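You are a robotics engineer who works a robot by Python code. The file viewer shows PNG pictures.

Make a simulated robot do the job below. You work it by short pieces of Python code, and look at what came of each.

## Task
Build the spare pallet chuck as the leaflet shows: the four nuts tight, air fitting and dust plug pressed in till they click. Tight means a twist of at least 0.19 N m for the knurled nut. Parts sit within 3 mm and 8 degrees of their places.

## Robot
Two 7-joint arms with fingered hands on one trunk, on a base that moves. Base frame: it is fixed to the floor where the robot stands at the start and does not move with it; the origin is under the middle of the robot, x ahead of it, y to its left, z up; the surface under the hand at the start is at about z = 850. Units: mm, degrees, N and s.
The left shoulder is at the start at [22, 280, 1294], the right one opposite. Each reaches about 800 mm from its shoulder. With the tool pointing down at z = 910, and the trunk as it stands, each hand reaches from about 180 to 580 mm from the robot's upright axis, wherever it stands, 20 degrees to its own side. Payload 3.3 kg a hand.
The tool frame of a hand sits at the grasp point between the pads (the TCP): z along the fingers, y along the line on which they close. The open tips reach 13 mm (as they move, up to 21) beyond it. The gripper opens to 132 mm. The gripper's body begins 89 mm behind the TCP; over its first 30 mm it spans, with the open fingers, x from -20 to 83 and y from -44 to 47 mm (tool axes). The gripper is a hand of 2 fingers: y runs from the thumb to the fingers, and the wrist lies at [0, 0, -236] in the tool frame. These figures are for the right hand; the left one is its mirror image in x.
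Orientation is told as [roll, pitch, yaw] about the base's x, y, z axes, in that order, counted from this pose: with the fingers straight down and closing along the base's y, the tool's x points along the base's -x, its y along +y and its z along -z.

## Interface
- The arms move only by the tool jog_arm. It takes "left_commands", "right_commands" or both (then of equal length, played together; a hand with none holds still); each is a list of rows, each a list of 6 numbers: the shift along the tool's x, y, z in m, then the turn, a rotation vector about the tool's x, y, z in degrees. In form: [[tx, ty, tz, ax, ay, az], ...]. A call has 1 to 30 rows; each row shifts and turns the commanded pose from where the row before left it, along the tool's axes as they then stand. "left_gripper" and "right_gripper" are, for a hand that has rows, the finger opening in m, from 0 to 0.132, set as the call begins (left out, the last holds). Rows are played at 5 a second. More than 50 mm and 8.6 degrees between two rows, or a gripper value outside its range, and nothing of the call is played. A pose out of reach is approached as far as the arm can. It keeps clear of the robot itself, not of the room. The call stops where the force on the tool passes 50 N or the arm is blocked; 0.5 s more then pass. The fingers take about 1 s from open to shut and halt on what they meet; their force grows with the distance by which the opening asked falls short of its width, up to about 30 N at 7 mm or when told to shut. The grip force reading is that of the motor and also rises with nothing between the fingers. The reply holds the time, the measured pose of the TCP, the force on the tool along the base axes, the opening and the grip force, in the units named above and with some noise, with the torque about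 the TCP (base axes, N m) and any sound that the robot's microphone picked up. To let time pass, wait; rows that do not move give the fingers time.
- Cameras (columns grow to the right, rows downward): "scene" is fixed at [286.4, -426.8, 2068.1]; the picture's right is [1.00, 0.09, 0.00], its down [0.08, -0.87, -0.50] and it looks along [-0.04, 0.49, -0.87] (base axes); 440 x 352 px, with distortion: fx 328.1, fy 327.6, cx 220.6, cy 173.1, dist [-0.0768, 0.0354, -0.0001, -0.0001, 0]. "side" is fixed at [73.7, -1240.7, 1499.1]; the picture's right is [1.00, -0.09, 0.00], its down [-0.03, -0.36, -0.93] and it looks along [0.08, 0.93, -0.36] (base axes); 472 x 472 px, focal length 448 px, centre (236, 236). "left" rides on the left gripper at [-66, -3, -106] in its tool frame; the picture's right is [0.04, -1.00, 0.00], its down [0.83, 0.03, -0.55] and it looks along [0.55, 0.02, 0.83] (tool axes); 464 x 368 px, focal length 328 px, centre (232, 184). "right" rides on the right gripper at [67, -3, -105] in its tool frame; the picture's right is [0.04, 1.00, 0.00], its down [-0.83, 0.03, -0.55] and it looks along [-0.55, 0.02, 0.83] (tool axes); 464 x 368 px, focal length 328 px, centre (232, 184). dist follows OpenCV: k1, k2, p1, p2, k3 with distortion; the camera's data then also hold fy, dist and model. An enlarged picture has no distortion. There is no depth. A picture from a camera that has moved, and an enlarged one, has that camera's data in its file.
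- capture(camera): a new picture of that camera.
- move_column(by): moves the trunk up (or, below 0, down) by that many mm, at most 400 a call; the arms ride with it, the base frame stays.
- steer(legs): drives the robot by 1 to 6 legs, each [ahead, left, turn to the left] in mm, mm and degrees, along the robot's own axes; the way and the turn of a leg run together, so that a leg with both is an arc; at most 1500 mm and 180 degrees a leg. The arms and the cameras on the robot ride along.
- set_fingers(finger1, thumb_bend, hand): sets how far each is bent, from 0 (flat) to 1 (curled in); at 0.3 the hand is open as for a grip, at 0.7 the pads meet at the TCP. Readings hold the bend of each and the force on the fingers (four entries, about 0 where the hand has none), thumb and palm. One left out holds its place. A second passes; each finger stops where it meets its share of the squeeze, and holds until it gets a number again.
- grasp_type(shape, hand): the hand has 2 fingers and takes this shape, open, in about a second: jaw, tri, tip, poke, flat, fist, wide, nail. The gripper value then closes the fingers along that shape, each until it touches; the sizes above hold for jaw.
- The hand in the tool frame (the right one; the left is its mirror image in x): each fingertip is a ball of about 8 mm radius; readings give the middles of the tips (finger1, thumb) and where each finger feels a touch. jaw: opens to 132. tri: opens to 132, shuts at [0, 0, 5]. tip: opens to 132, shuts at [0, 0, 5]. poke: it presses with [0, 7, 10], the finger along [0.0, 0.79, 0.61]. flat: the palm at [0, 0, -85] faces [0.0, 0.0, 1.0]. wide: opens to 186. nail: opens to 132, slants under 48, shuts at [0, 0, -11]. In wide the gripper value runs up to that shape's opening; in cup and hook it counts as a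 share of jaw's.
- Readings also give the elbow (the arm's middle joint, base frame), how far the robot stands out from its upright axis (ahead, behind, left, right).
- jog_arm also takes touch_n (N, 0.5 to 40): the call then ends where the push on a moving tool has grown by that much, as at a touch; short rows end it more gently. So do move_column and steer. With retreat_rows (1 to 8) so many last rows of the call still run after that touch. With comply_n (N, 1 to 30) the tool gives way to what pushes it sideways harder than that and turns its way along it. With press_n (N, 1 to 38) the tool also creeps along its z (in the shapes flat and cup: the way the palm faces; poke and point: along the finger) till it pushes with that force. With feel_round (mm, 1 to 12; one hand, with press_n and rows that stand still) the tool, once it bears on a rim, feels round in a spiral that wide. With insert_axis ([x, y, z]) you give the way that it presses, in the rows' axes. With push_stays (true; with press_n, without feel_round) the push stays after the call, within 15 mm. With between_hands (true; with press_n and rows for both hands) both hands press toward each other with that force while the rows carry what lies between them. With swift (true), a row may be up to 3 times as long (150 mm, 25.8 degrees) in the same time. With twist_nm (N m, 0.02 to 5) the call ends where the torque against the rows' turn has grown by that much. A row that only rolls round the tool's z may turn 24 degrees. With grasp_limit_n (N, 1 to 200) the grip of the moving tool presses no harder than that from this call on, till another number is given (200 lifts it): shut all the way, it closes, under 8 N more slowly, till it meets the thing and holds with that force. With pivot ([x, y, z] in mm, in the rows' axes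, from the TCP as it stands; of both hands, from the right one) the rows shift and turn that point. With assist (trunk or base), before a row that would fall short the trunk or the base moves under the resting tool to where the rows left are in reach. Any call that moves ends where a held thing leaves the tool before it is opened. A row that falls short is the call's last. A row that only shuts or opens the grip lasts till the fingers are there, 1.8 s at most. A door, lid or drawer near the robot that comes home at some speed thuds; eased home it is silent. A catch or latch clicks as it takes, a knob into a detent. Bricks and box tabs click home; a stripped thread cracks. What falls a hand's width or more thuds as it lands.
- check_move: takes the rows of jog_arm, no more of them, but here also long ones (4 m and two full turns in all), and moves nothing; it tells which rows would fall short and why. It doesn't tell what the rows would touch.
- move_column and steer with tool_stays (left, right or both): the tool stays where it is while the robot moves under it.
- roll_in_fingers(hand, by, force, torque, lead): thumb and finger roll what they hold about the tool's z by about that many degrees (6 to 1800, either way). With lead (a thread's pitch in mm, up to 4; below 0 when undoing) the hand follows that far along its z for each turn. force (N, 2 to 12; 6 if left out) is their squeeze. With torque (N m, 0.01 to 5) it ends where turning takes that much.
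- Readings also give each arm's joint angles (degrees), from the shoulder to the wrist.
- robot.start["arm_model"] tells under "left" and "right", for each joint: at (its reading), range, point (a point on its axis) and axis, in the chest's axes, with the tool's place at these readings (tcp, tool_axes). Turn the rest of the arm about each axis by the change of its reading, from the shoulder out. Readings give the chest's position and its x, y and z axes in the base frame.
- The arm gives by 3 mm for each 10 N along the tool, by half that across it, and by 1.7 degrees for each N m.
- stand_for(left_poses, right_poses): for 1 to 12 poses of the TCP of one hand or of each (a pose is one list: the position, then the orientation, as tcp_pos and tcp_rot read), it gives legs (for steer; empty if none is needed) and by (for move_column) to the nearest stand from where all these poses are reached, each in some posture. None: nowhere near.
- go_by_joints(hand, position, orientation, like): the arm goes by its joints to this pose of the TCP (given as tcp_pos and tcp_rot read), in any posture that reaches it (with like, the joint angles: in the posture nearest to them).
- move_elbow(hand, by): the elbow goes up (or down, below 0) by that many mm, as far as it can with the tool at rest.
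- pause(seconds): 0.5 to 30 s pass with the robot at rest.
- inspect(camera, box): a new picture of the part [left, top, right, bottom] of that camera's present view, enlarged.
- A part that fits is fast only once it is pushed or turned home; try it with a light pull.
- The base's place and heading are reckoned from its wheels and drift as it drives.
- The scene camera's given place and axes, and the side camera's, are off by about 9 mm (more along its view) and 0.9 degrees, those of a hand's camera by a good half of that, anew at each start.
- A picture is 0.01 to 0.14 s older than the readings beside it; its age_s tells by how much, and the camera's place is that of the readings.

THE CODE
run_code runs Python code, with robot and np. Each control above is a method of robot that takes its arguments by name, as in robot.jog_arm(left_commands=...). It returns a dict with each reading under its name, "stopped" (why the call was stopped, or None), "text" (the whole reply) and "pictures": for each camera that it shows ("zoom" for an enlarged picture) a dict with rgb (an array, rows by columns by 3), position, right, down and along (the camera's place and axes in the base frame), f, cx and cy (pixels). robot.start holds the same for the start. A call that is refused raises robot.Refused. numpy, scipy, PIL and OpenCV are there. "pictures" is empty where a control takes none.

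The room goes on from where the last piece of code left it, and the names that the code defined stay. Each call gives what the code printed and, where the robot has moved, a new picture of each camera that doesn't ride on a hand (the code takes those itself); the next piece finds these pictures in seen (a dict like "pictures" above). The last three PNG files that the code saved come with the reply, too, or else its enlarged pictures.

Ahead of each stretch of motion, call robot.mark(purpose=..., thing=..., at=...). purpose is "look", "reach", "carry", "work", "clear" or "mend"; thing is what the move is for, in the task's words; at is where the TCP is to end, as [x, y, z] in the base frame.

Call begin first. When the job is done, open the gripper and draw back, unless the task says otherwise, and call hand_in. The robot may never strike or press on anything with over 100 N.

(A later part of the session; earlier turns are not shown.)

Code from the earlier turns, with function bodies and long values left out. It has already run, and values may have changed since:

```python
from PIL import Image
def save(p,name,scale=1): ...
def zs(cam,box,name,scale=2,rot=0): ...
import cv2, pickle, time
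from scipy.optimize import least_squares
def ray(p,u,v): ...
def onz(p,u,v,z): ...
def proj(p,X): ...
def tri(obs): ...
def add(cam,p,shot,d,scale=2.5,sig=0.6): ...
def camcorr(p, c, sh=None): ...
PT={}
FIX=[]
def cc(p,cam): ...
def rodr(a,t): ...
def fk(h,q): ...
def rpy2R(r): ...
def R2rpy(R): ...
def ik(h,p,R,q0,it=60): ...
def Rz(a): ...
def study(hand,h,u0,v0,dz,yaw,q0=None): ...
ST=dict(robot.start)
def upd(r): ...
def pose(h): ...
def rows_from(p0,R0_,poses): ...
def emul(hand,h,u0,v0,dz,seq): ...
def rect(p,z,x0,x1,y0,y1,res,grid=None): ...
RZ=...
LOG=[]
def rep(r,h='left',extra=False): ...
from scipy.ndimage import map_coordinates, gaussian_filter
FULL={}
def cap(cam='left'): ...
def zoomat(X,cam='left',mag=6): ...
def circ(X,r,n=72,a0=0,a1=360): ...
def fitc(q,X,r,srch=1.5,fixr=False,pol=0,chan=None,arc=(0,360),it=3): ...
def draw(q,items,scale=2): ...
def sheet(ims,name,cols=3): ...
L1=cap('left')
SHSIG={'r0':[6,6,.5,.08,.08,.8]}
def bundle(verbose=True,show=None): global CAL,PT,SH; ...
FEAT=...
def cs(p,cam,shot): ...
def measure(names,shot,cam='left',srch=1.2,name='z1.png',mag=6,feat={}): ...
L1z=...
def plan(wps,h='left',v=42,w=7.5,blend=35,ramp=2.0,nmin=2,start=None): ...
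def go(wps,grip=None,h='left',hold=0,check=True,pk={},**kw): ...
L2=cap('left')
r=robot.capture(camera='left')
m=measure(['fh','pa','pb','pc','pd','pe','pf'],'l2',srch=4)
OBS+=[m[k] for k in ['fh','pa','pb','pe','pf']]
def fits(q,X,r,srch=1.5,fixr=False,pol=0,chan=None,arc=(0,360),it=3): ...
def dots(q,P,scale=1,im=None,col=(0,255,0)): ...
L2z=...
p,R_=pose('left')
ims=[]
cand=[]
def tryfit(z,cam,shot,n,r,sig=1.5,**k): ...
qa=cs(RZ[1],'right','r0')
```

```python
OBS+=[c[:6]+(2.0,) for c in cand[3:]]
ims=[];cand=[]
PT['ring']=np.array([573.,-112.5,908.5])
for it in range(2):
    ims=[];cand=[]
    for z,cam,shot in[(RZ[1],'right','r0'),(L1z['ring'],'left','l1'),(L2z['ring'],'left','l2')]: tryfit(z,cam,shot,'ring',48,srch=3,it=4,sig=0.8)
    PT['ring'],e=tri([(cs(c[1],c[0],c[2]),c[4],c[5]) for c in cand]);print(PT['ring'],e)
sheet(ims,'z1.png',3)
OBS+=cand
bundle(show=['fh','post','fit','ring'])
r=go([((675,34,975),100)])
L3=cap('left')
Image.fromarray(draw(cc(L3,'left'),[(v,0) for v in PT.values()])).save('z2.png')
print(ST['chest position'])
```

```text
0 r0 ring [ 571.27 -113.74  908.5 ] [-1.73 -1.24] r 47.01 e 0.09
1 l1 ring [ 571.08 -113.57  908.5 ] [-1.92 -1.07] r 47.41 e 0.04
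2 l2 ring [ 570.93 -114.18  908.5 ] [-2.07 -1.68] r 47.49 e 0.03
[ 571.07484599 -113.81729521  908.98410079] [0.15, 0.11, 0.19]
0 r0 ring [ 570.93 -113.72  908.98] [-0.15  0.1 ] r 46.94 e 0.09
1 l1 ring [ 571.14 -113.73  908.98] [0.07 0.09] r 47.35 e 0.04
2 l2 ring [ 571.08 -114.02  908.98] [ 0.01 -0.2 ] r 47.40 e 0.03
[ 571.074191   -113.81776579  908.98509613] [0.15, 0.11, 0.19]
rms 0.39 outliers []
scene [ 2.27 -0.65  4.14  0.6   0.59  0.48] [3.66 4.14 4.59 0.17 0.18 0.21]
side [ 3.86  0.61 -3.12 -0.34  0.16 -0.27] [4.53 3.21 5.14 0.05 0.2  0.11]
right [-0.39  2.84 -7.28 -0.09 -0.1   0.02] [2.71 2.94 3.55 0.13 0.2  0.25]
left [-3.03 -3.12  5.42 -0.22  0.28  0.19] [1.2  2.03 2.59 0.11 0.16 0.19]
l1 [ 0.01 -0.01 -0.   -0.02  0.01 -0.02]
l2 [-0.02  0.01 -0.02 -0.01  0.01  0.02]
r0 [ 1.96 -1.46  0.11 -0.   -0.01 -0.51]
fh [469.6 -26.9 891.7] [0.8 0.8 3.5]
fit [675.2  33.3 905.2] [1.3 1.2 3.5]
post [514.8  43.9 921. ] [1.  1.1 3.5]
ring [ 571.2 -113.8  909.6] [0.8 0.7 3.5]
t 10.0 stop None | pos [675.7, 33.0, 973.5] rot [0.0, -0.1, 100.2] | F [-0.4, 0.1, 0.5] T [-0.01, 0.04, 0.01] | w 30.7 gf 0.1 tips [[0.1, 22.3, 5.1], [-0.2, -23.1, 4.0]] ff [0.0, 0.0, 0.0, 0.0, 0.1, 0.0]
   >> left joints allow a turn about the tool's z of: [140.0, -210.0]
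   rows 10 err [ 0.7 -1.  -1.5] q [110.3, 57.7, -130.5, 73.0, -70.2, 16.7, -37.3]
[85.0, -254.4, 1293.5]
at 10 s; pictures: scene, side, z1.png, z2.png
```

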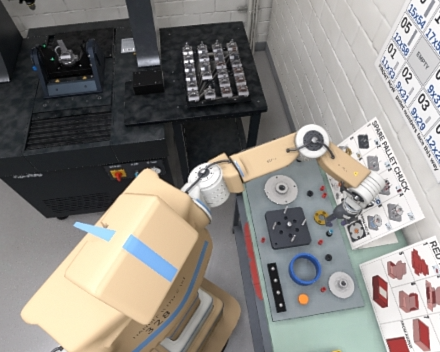

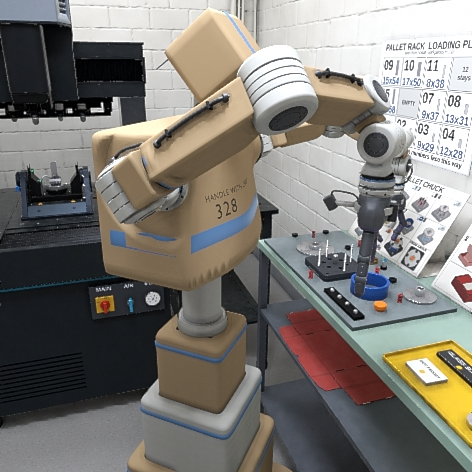

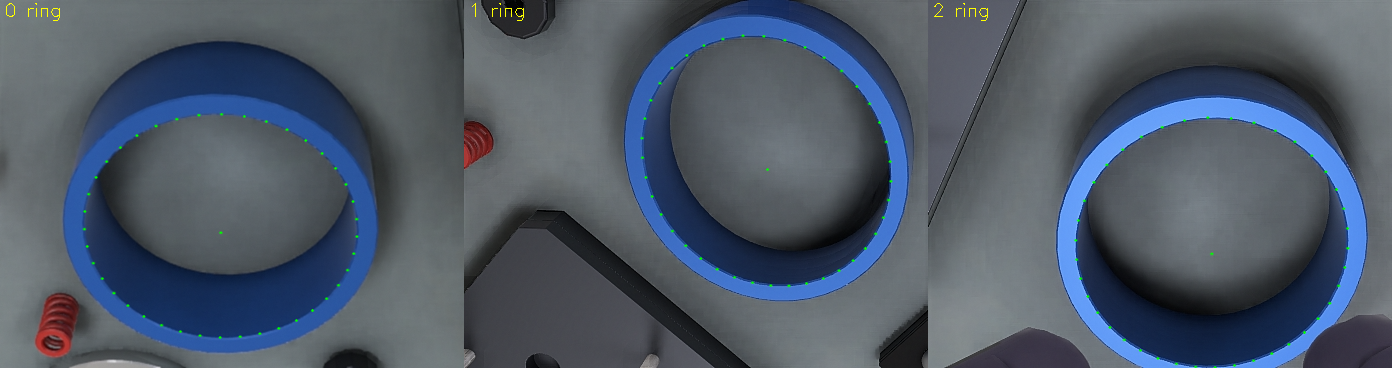

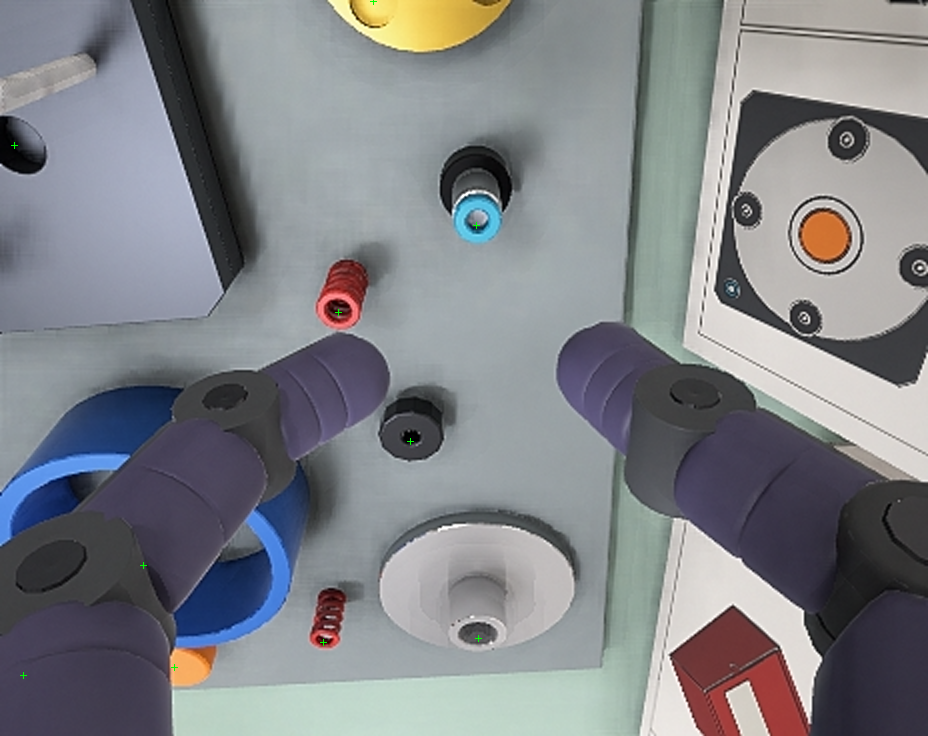

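```python
FEAT['fit']=dict(r=6,chan=[-1,0,1],pol=-1,srch=2.5)
for k in ['sp1','sp2','sp3','sp4','sp5','sp6']: FEAT[k]=dict(r=4.1,pol=1,srch=2)
for k in ['n1','n2','n3','n4']: FEAT[k]=dict(r=3.2,pol=1,srch=2)
FEAT['pis']=dict(r=9,srch=2.5)
m=measure(['fit','sp2','sp3','n1','pis','pe','cg1'],'l3',srch=3,mag=5)
```

```text
fit [675.26  34.64 905.17] d [0.09 1.3 ] r 6.36 e 0.01
sp2 [637.59  -4.78 893.36] d [-0.08  0.3 ] r 4.50 e 0.03
sp3 [ 636.11 -178.71  893.42] d [-0.28 -0.23] r 4.33 e 0.32
n1 [664.94 -59.78 884.21] d [0.07 2.03] r 3.18 e 0.05
pis [ 703.46 -153.24  899.88] d [-0.62  3.23] r 8.28 e 0.06
pe [549.91  33.7  891.68] d [0.65 0.14] r 7.83 e 0.03
cg1 [641.82  79.84 879.32] d [-0.11  0.26] r 6.33 e 0.03
at 10 s; pictures: z1.png
```

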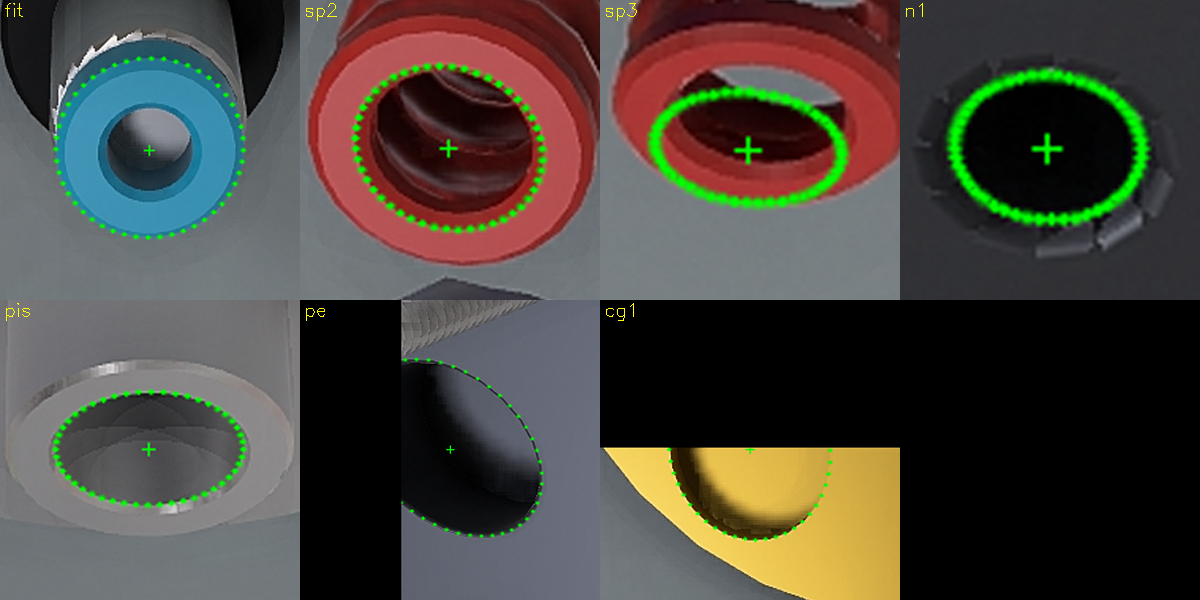

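```python
OBS+=[m[k][:6]+(2.0,) for k in ['sp2','n1','pe','cg1']]
ims=[];cand=[]
PT['fit']=np.array([675.26,34.4,905.17]);tryfit(m['fit'][1],'left','l3','fit',3.5,srch=0.4,sig=2)
tryfit(RZ[3],'right','r0','fit',3.5,srch=1.2,sig=1)
PT['pis']=np.array([703.46,-153.8,899.88]);tryfit(m['pis'][1],'left','l3','pis',9.05,srch=0.4,fixr=True,sig=2)
PT['sp3']=np.array([636.11,-176,893.42]);tryfit(m['sp3'][1],'left','l3','sp3',4.5,srch=0.8,sig=2)
sheet(ims,'z1.png',2)
OBS+=[cand[0],cand[2],cand[3]]
bundle(show=['fh','post','fit','ring','sp2','n1','pis'])
```

```text
0 l3 fit [675.31  34.4  905.17] [ 0.05 -0.  ] r 3.52 e 0.02
1 r0 fit [675.47  33.81 905.17] [ 0.21 -0.59] r 2.88 e 0.06
2 l3 pis [ 703.5  -154.15  899.88] [ 0.04 -0.35] r 9.05 e 0.11
3 l3 sp3 [ 636.65 -175.87  893.42] [0.54 0.13] r 3.85 e 0.03
rms 0.42 outliers []
scene [ 1.88 -0.52  0.7   0.63  0.57  0.53] [3.63 4.01 3.74 0.17 0.17 0.18]
side [ 2.13  0.97 -7.73 -0.36  0.18 -0.22] [4.06 3.15 3.65 0.05 0.17 0.09]
right [-0.43  2.71 -7.3  -0.03 -0.09  0.03] [2.71 2.91 3.58 0.13 0.2  0.25]
left [-2.24 -3.98  5.37 -0.29  0.22  0.23] [0.85 1.86 2.61 0.09 0.14 0.17]
l1 [ 0.05 -0.03  0.01 -0.05 -0.02 -0.01]
l2 [-0.11  0.01 -0.24  0.02  0.01  0.02]
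l3 [ 0.05  0.04  0.19 -0.07 -0.02 -0.01]
r0 [ 1.62 -1.63  0.11 -0.   -0.   -0.53]
fh [469.3 -26.8 890. ] [0.5 0.5 3.3]
fit [676.1  34.  903.1] [0.7 0.7 3.3]
n1 [665.5 -61.8 882.1] [0.6 0.6 3.3]
pis [ 704.6 -157.1  898.1] [0.8 0.7 3.3]
post [514.8  44.3 919.4] [0.6 0.7 3.3]
ring [ 571.3 -114.2  907.9] [0.5 0.4 3.3]
sp2 [638.   -5.1 891.7] [0.5 0.5 3.3]
at 10 s; pictures: z1.png
```

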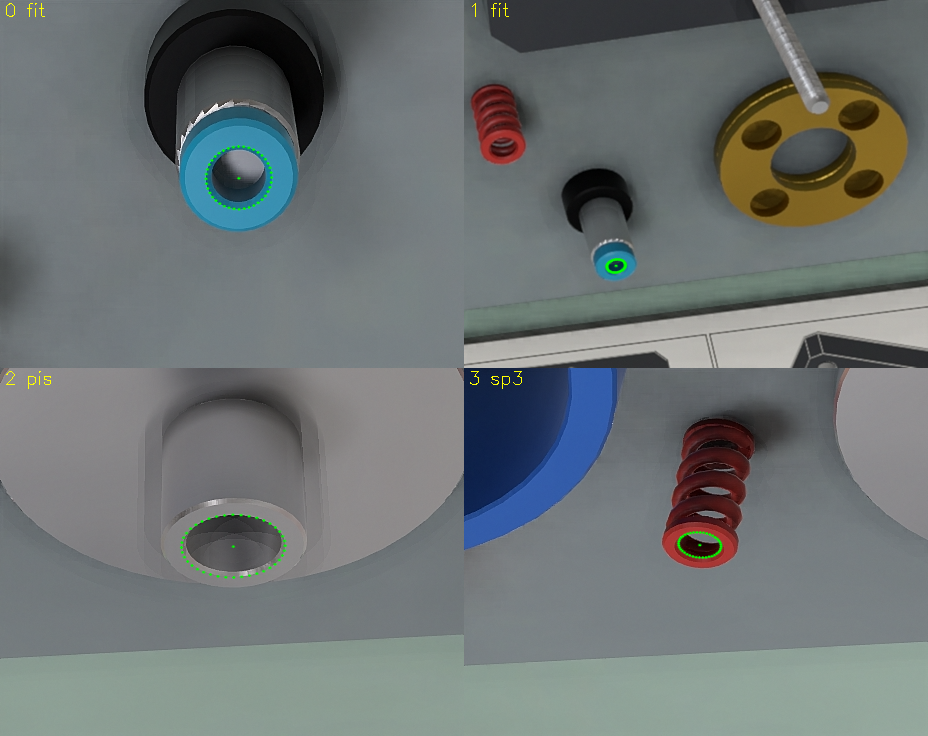

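```python
FIX[:]=[('fh',[469,-27,886.3],[100,100,0.1])]
bundle(show=['fh','post','fit'])
r=go([((PT['fit'][0],PT['fit'][1],892),100)],pk=dict(v=22))
L4=cap('left')
def tipsw(h='left'):
    p,R_=pose(h); return np.array([p+R_@np.array(t) for t in ST[h+'_fingertips']])
z=zoomat(pose('left')[0],'left',2);q=cc(z,'left')
F=PT['fit']
Image.fromarray(draw(q,[(F,3.5),(F-[0,0,6.5],7),(F-[0,0,25.5],7),(F-[0,0,25.5],11)]+[(t,0,(255,0,0)) for t in tipsw()])).save('z2.png')
m=measure(['fit'],'l4',mag=4,feat={'fit':dict(r=3.5,srch=0.8,chan=None,pol=0)})
print(tipsw(),ST['chest position'])
```

```text
rms 0.42 outliers []
scene [2.06 0.43 2.71 0.61 0.55 0.55] [3.63 3.93 3.25 0.17 0.17 0.18]
side [ 1.81  4.03 -7.67 -0.37  0.18 -0.21] [4.05 1.57 3.64 0.05 0.17 0.09]
right [-0.41  1.62 -4.18 -0.02 -0.1   0.02] [2.71 2.55 2.02 0.13 0.2  0.25]
left [-2.13 -5.95  8.14 -0.3   0.22  0.23] [0.84 0.61 0.83 0.09 0.14 0.17]
l1 [ 0.06 -0.04  0.03 -0.04 -0.02 -0.01]
l2 [-0.13  0.01 -0.24  0.02  0.02  0.02]
l3 [ 0.07  0.04  0.16 -0.06 -0.03 -0.01]
r0 [ 0.69 -1.59  0.07 -0.01 -0.   -0.53]
fh [469.3 -26.7 886.3] [0.5 0.5 0.1]
fit [676.2  34.  899.4] [0.6 0.7 0.3]
post [514.8  44.5 915.8] [0.6 0.6 0.5]
t 11.8 stop None | pos [675.2, 35.8, 891.6] rot [0.3, 0.6, 100.0] | F [-0.3, 0.7, -0.6] T [0.02, 0.02, 0.02] | w 30.7 gf 0.0 tips [[0.1, 22.3, 5.1], [-0.2, -23.1, 4.0]] ff [0.0, 0.0, 0.0, 0.0, 0.0, 0.0]
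   >> left joints allow a turn about the tool's z of: [140.0, -230.0]
   rows 6 err [-1.   1.8 -0.4] q [94.0, 56.1, -125.9, 66.5, -59.6, 14.7, -38.1]
fit [677.19  34.08 899.42] d [0.99 0.05] r 3.54 e 0.04
[[653.23921571  31.77319646 886.61815231]
 [697.90088732  39.96203427 887.47723566]] [83.0, -254.5, 1293.6]
at 12 s; pictures: scene, side, z2.png, z1.png
```

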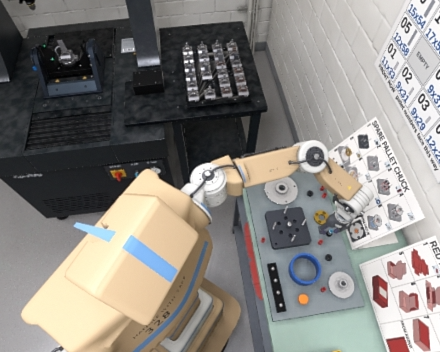

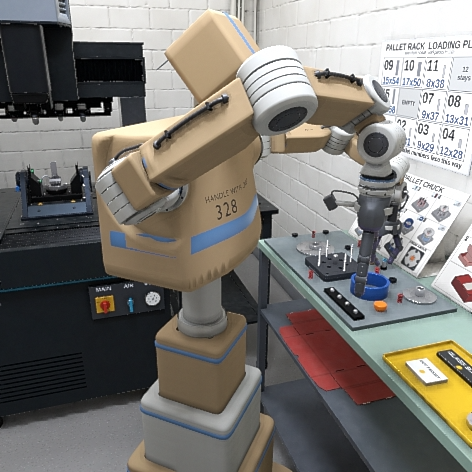

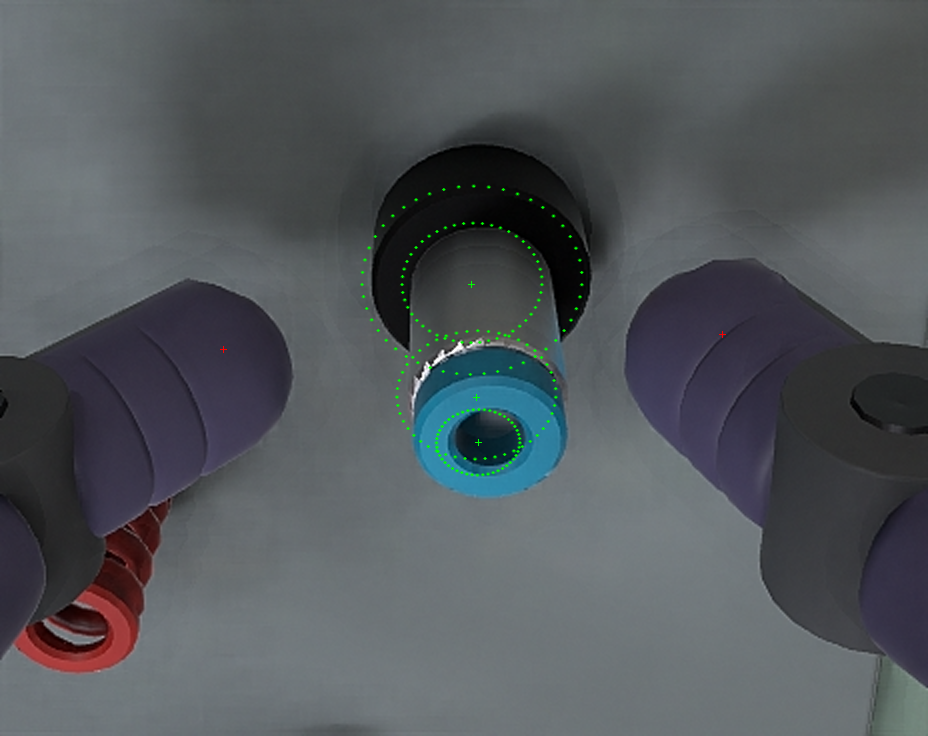

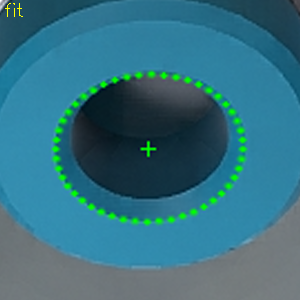

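```python
OBS.append(m['fit'][:6]+(3.0,))
m2=measure(['n1','pis'],'l4',mag=5)
bundle(show=['fh','post','fit'])
z=zoomat(pose('left')[0],'left',2);q=cc(z,'left')
p,R_=pose('left')
print(R_.T@(L4['position']-p),R_.T@L4['along'],R_.T@L4['right'])
def hit_toolx(q,u,v,x=0):
    p,R_=pose('left');o,d=ray(q,u,v);o=R_.T@(o-p);d=R_.T@d;return o+d*(x-o[0])/d[0]
print('inner ends',hit_toolx(q,292/2,372/2),hit_toolx(q,626/2,350/2))
r=rep(robot.pause(seconds=0.5),extra=True)
```

```text
n1 [666.3  -61.52 878.45] d [0.71 0.25] r 3.19 e 0.07
rms 0.43 outliers []
scene [ 2.12 -0.16  2.66  0.59  0.56  0.56] [3.63 3.89 3.02 0.17 0.17 0.19]
side [ 1.53  3.78 -7.65 -0.37  0.2  -0.2 ] [4.08 1.54 3.34 0.05 0.17 0.1 ]
right [-0.35  1.67 -4.23 -0.02 -0.11  0.01] [2.7  2.55 1.98 0.13 0.2  0.25]
left [-2.52 -6.04  7.97 -0.3   0.26  0.27] [0.82 0.59 0.75 0.09 0.13 0.17]
l1 [ 0.05 -0.02  0.03 -0.02 -0.02 -0.01]
l2 [-0.09 -0.01 -0.23  0.02  0.01  0.02]
l3 [ 0.25  0.05  0.17 -0.05 -0.08  0.01]
l4 [-0.2  -0.01 -0.02  0.    0.03 -0.02]
r0 [ 0.76 -1.36  0.07 -0.01 -0.   -0.55]
fh [469.4 -26.5 886.3] [0.4 0.5 0.1]
fit [676.4  34.1 899.4] [0.6 0.6 0.3]
post [515.   44.6 915.8] [0.6 0.6 0.5]
[ -65.06724564   -1.97673635 -105.29893664] [0.55032682 0.02302145 0.83474065] [ 0.04128193 -0.99921719  0.00030074]
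inner ends [ 0.         15.60589077  1.04169175] [  0.         -14.30972465   2.4854156 ]
t 12.3 stop None | pos [675.3, 35.7, 891.6] rot [0.3, 0.6, 100.0] | F [0.0, -0.3, 0.9] T [-0.01, 0.0, 0.03] | w 30.7 gf 0.0 tips [[0.1, 22.3, 5.1], [-0.2, -23.1, 4.0]] ff [0.0, 0.1, 0.1, 0.0, 0.0, 0.0]
   >> left_mean force: [0.2, -0.04, 0.54]
   q [94.0, 56.1, -125.9, 66.5, -59.5, 14.7, -38.1] base [77.8, -253.9, -28.1] chest [83.0, -254.4, 1293.5]
at 12 s; pictures: scene, side, z1.png
```

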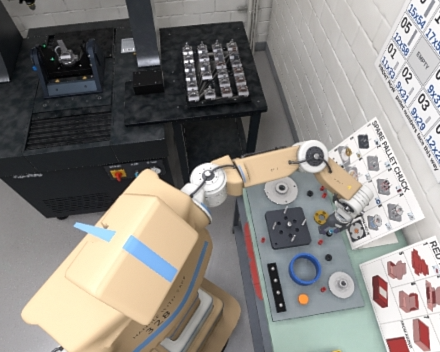

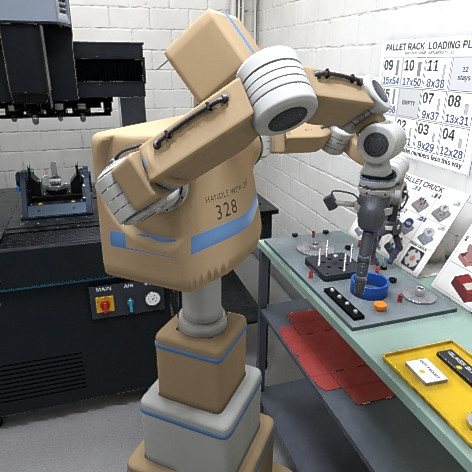

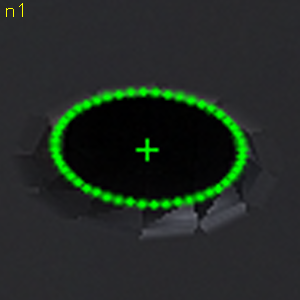

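```python
_al=np.array([0.552,0.022,0.8335]);_al/=np.linalg.norm(_al);_ri=np.array([0.0425,-0.9991,-0.0015]);_ri-=_al*(_ri@_al);_ri/=np.linalg.norm(_ri)
MNT=np.array([_ri,np.cross(_al,_ri),_al]).T; MP=np.array([-66.,-3,-106])
rpose=pose
def vpose(p):
    Rm=np.array([p['right'],p['down'],p['along']],float).T;U,_,Vt=np.linalg.svd(Rm);R_=U@Vt@MNT.T
    return np.array(p['position'])-R_@MP,R_
def pose(h='left'):
    return vpose(FULL['left']) if h=='left' else rpose(h)
def rep(r,h='left',extra=False):
    upd(r); LOG.append(r['text']); cap('left'); p,R_=pose('left')
    print('t',r.get('t'),'stop',r['stopped'],'| cam-tcp',p.round(1),R2rpy(R_).round(1),'read',r.get(h+'_tcp_pos'),'| F',r.get(h+'_contact_force'),'T',r.get(h+'_ft_torque'),'| w',r.get(h+'_gripper_width'),'gf',r.get(h+'_gripper_force'),'tips',r.get(h+'_fingertips'),'ff',r.get(h+'_finger forces'))
    known=('t:','left_','right_','trunk travel','robot x','stands out','chest ','left joints allow')
    for l in r['text'].split('\n'):
        if not l.startswith(known) or (l.startswith(h+'_') and l.split(':')[0] not in robot.start): print('   >>',l)
    return r
def loc(n,mag=4,z=None,show='z1.png',**f):
    """place of feature n in the present picture (no shot correction)"""
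    X0=np.array(PT[n] if isinstance(n,str) else n,float)
    if z is not None: X0[2]=z
    f={**(FEAT.get(n,{}) if isinstance(n,str) else {}),**f}
    zz=zoomat(X0,'left',mag);q=cc(zz,'left');r=f.pop('r')
    X,r_,e=fitc(q,X0,r,**f);print('  loc',n if isinstance(n,str) else '',X.round(2),'d',(X-X0).round(2)[:2],'r %.2f e %.2f'%(r_,e))
    global LIMS; LIMS.append(dots(q,np.vstack([circ(X,r_,40),X]))); LIMS=LIMS[-6:]; sheet(LIMS,show,3)
    global LASTOBS; u,v=proj(q,X); LASTOBS=(zz,u,v)
    return X
LIMS=[]
FEAT['fit']=dict(r=3.5,srch=0.8)
cap('left'); print(pose())
F=loc(np.array([677,34,899.4]),r=3.5,srch=0.8)
tgt=np.r_[F[:2],891.5]+rpy2R([0,0,100])@[0,0.4,0]
r=go([(tgt,100)])
F=loc(F,r=3.5,srch=0.8); p,R_=pose(); print('fitting in tool',R_.T@(F-[0,0,12]-p))
```

```text
(array([674.31862731,  34.80705804, 890.73358364]), array([[ 0.17475531, -0.98459765, -0.00529651],
       [-0.98456915, -0.17469508, -0.01025748],
       [ 0.00917421,  0.00700733, -0.99993336]]))
  loc  [677.03  33.91 899.4 ] d [ 0.03 -0.09] r 3.58 e 0.03
t 12.8 stop None | cam-tcp [676.9  32.7 890.4] [ -0.1   0.1 100.1] read [677.0, 32.6, 890.2] | F [0.6, 0.0, 0.2] T [0.0, 0.0, -0.01] | w 30.7 gf 0.2 tips [[0.1, 22.3, 5.1], [-0.2, -23.1, 4.0]] ff [0.1, 0.0, 0.0, 0.0, 0.1, 0.1]
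   rows 2 err [ 0.3 -1.2 -1.1] q [93.9, 55.4, -125.9, 66.2, -59.6, 14.3, -37.7]
  loc  [676.64  34.21 899.4 ] d [-0.39  0.3 ] r 3.57 e 0.03
fitting in tool [-1.58123517  0.03105631  2.95671021]
at 13 s; pictures: scene, side, z1.png
```

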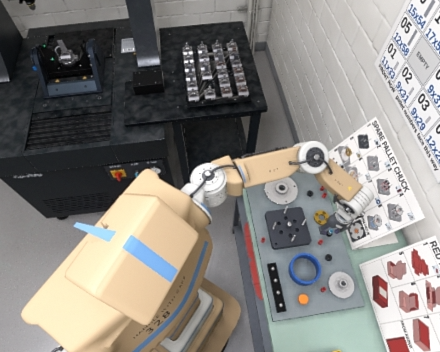

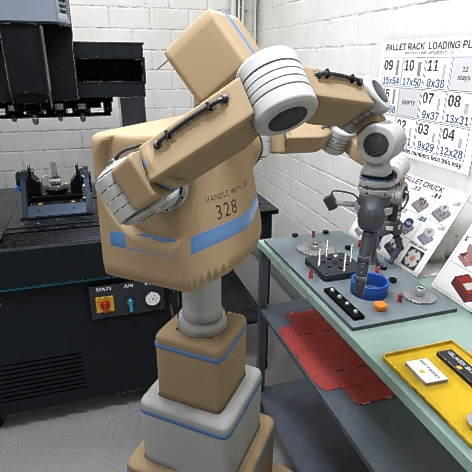

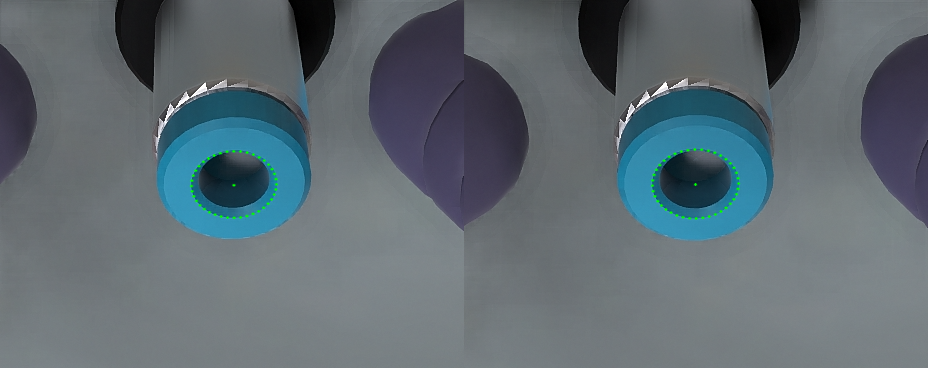

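```python
r=rep(robot.jog_arm(left_commands=[[-0.0012,0,0,0,0,0],[0]*6,[0]*6,[0]*6],left_gripper=0,grasp_limit_n=15))
F=loc(F,r=3.5,srch=1.2); p,R_=pose(); print('fitting top in tool',R_.T@(F-p))
z=zoomat(p,'left',2);save(z,'z2.png',2)
```

```text
t 14.1 stop None | cam-tcp [676.9  34.1 890.4] [ -0.1   0.1 100.2] read [677.5, 35.3, 890.5] | F [0.9, 0.2, 0.7] T [0.03, -0.03, 0.0] | w 10.9 gf 14.7 tips [[-0.5, 11.7, 4.6], [0.1, -13.8, 3.8]] ff [5.6, 0.0, 0.0, 0.0, 5.4, 0.0]
   >> left_mean force: [-0.41, -0.18, 0.08]
   >> left_touch: [[0.3, 5.8, 5.4], [-1.0, -7.1, 3.9]]
  loc  [677.46  34.83 899.4 ] d [0.82 0.62] r 2.98 e 0.02
fitting top in tool [-0.55368147 -0.71238063 -8.98513132]
at 14 s; pictures: scene, side, z1.png, z2.png
```

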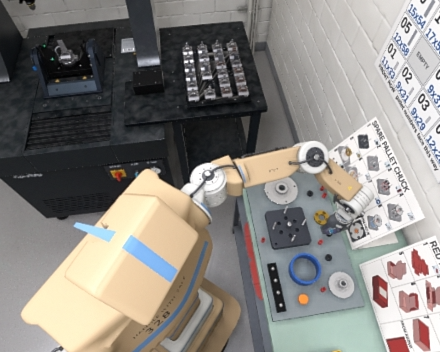

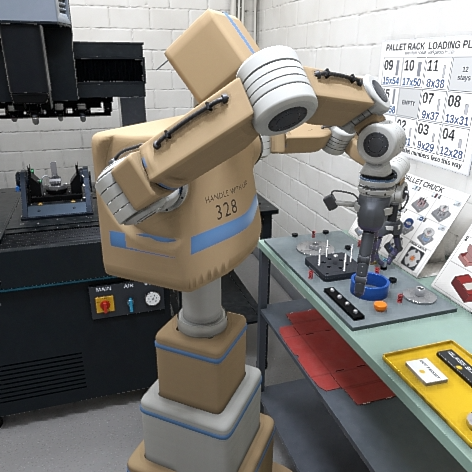

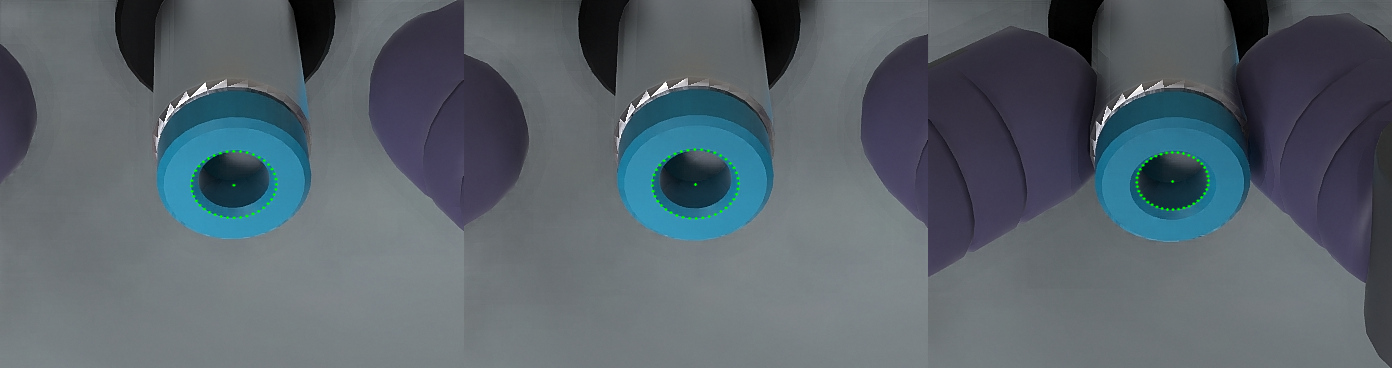

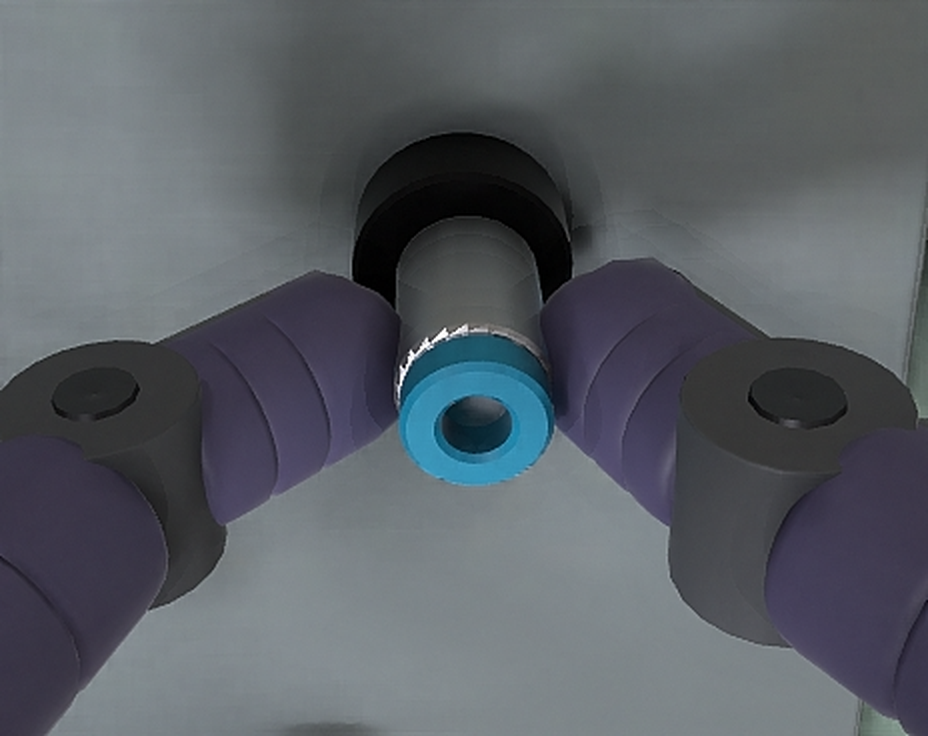

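```python
robot.mark(purpose='carry',thing='air fitting',at=[469,-27,903])
p,R_=pose(); H=PT['fh']
r=go([(p+[0,0,95],100),((H[0]+25,H[1]+5,995),145),((H[0],H[1],985),147.6),((H[0],H[1],934),147.6)],pk=dict(blend=45,v=36))
p,R_=pose()
Image.fromarray(draw(cc(FULL['left'],'left'),[(v,0) for v in PT.values()])).save('z2.png')
z=zoomat(p-[0,0,20],'left',3);save(z,'z3.png',2)
m=measure(['fh','pa','pf','b1','b2'][:3],'l5',srch=2.5,mag=4)
```

```text
t 17.2 stop None | cam-tcp [464.6 -28.2 934.8] [ -0.3  -0.2 147.3] read [467.6, -26.8, 935.0] | F [-0.1, 0.1, 0.3] T [-0.02, 0.01, 0.01] | w 11.9 gf 15.2 tips [[0.5, 12.1, 3.0], [-1.0, -13.2, 4.8]] ff [12.5, 0.1, 0.0, 0.1, 12.3, 0.1]
   >> left_touch: [[-1.2, 7.7, 4.3], [-1.3, -7.4, 4.2]]
   rows 13 err [-4.8 -1.6  0.8] q [104.3, 69.5, -124.0, 135.2, -72.1, -11.4, 57.8]
fh [469.17 -27.97 886.3 ] d [-0.24 -1.43] r 4.71 e 0.04
pa [488.17  19.28 886.29] d [-0.43 -1.46] r 7.67 e 0.03
pf [522.44   8.41 886.29] d [-0.51 -1.44] r 7.63 e 0.03
at 17 s; pictures: scene, side, z2.png, z3.png, z1.png
```

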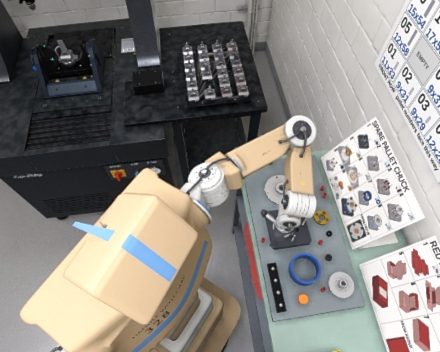

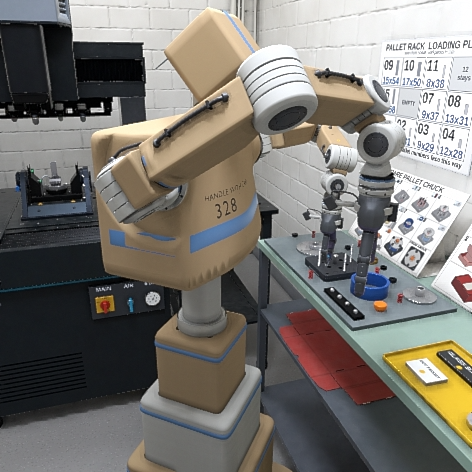

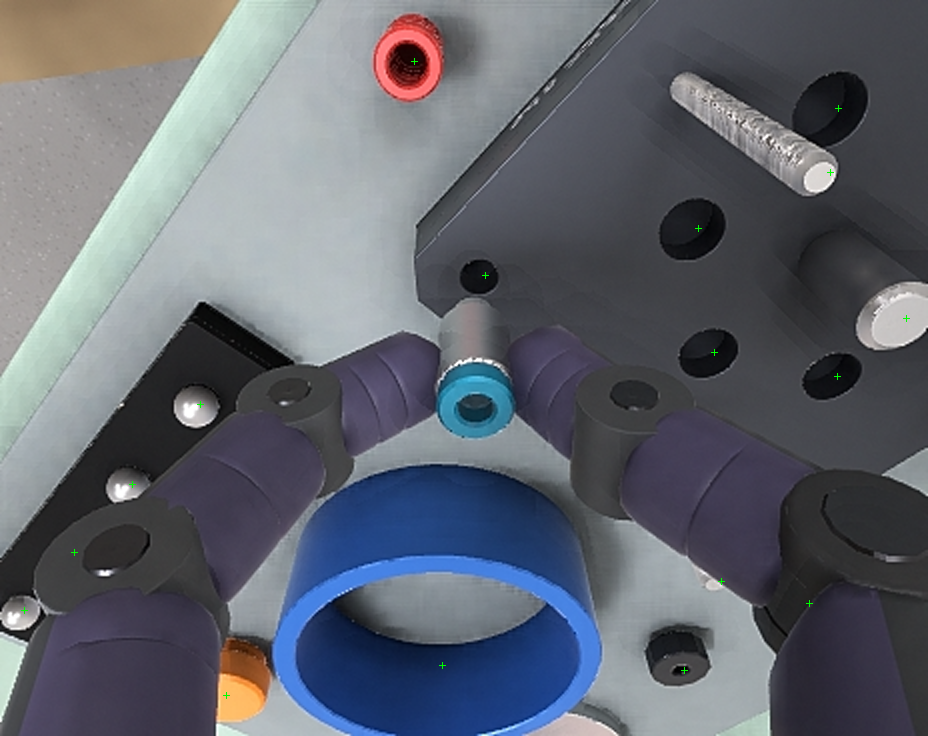

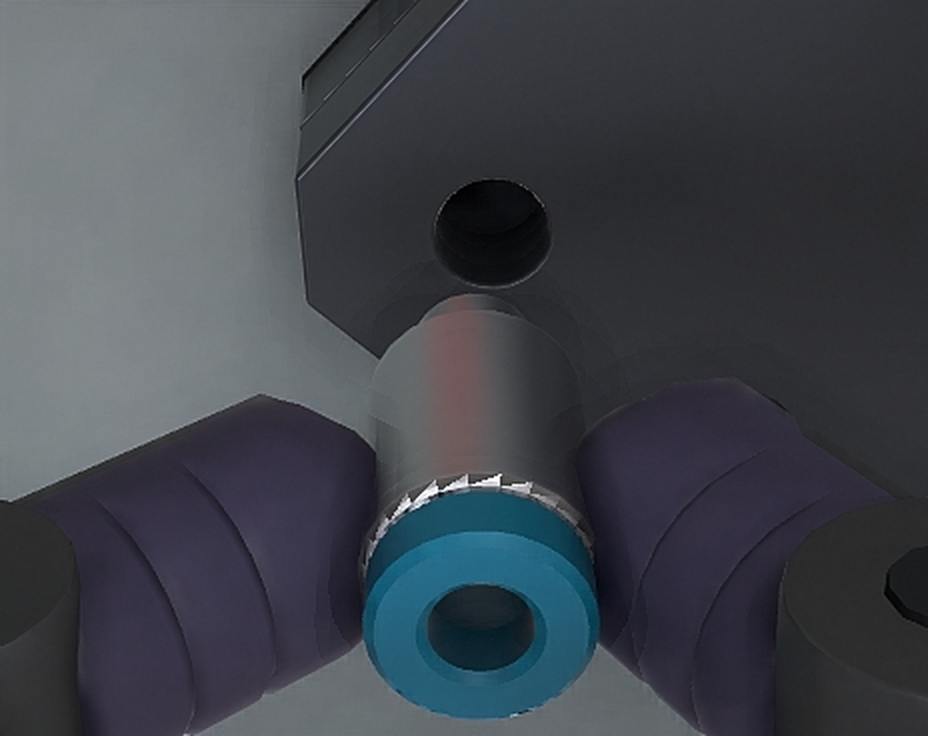

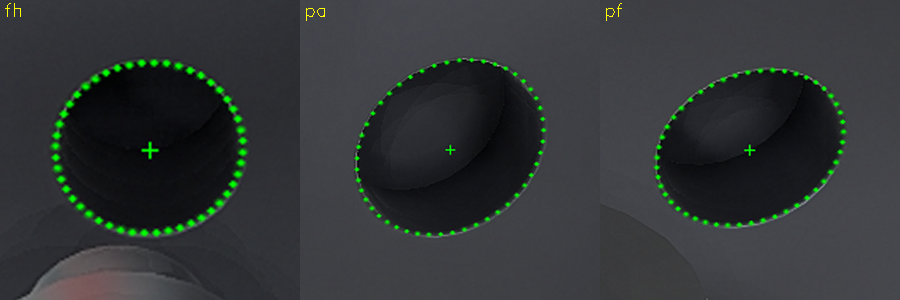

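```python
old=FULL['left']; cap('left'); print(old['position'],FULL['left']['position'],old['age_s'],FULL['left']['age_s'])
FEAT['post']=dict(r=6,pol=0)
m=measure(['fh','pa','pb','pf','pe','sp1','n1','ring'][:7],'l5',srch=2.5,mag=4)
```

```text
[ 410.8    9.4 1041.1] [ 410.8    9.4 1041.1] 0.026 0.026
fh [469.17 -27.97 886.3 ] d [-0.24 -1.43] r 4.71 e 0.04
pa [488.17  19.28 886.29] d [-0.43 -1.46] r 7.67 e 0.03
pb [480.4   54.38 886.3 ] d [-0.46 -1.59] r 7.67 e 0.04
pf [522.44   8.41 886.29] d [-0.51 -1.44] r 7.63 e 0.03
pe [548.87  32.65 886.29] d [-0.77 -1.43] r 7.60 e 0.03
sp1 [421.58 -13.08 888.04] d [-0.24 -1.86] r 4.32 e 0.07
n1 [664.17 -62.6  878.46] d [-1.56 -0.92] r 3.09 e 0.09
at 17 s; pictures: z1.png
```

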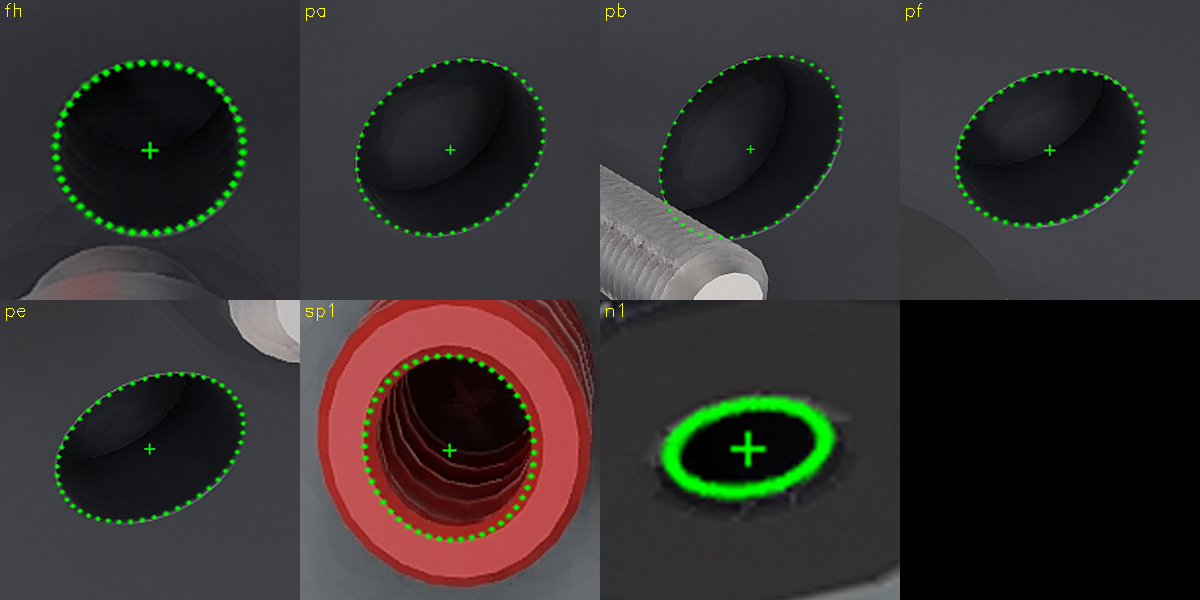

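```python
OBS+=[m[k][:6]+(2.0,) for k in ['fh','pa','pb','pf','pe','n1']]
class DD(dict):
    def get(s,k,d=None): return s[k] if k in s else [.7,.7,.7,.12,.12,.12]
SHSIG=DD(SHSIG)
bundle(show=['fh','post','fit','sN','sR','sF','sL','pa','pb','pc','pd','pe','pf'])
p,R_=pose()
z=zoomat(p-[0,0,8],'left',4);q=cc(z,'left')
T=p+R_@[-0.5,-0.7,-9]
T,r_,e=fitc(q,T,3.55,srch=0.6);print('top',R_.T@(T-p),r_,e)
dn=R_[:,2]
Image.fromarray(draw(q,[(T,3.55),(T+dn*6,7),(T+dn*25,7),(T+dn*33,4.3,(255,0,0))],2.5)).save('z1.png')
cap('side');zz=zoomat(p-[0,0,8],'side',6);save(zz,'z2.png',2)
```

```text
rms 0.41 outliers []
scene [1.79 0.85 1.38 0.61 0.55 0.47] [3.62 3.85 3.66 0.17 0.17 0.19]
side [ 3.14  4.12 -9.71 -0.37  0.12 -0.24] [4.03 1.55 3.98 0.05 0.17 0.1 ]
right [-0.54  1.74 -4.4  -0.03 -0.09  0.02] [2.72 2.57 2.1  0.13 0.19 0.25]
left [-2.14 -5.93  7.44 -0.28  0.29  0.2 ] [0.88 0.59 0.95 0.09 0.15 0.17]
l1 [ 0.33 -0.06  0.12 -0.02 -0.05 -0.01]
l2 [-0.27 -0.02 -0.6  -0.    0.01  0.04]
l3 [ 0.37 -0.19  0.14 -0.05 -0.04 -0.01]
l4 [-0.53 -0.01 -0.06  0.    0.02 -0.02]
l5 [ 0.04  0.39  0.08  0.02 -0.06 -0.01]
r0 [ 0.88 -2.14  0.08 -0.   -0.   -0.46]
fh [469.6 -27.1 886.3] [0.6 0.6 0.1]
fit [676.7  34.1 899.4] [0.8 0.8 0.3]
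pa [488.7  20.3 886.3] [0.7 0.6 0.2]
pb [480.9  55.5 886.3] [0.7 0.7 0.2]
pc [507.6  79.9 886.3] [0.8 0.8 0.2]
pd [542.   69.  886.3] [0.8 0.8 0.2]
pe [549.7  33.8 886.3] [0.7 0.6 0.2]
pf [523.1   9.4 886.3] [0.6 0.6 0.2]
post [515.1  44.3 915.8] [0.8 0.8 0.5]
sF [572.   57.  946.2] [0.8 0.7 0.4]
sL [502.6 101.5 946.2] [0.9 0.9 0.4]
sN [458.5  32.2 946.2] [0.7 0.8 0.4]
sR [527.7 -12.1 946.2] [0.6 0.6 0.3]
top [-0.07049134 -0.72445176 -9.00144821] 3.020135946059899 0.014095334731647598
at 17 s; pictures: z1.png, z2.png
```

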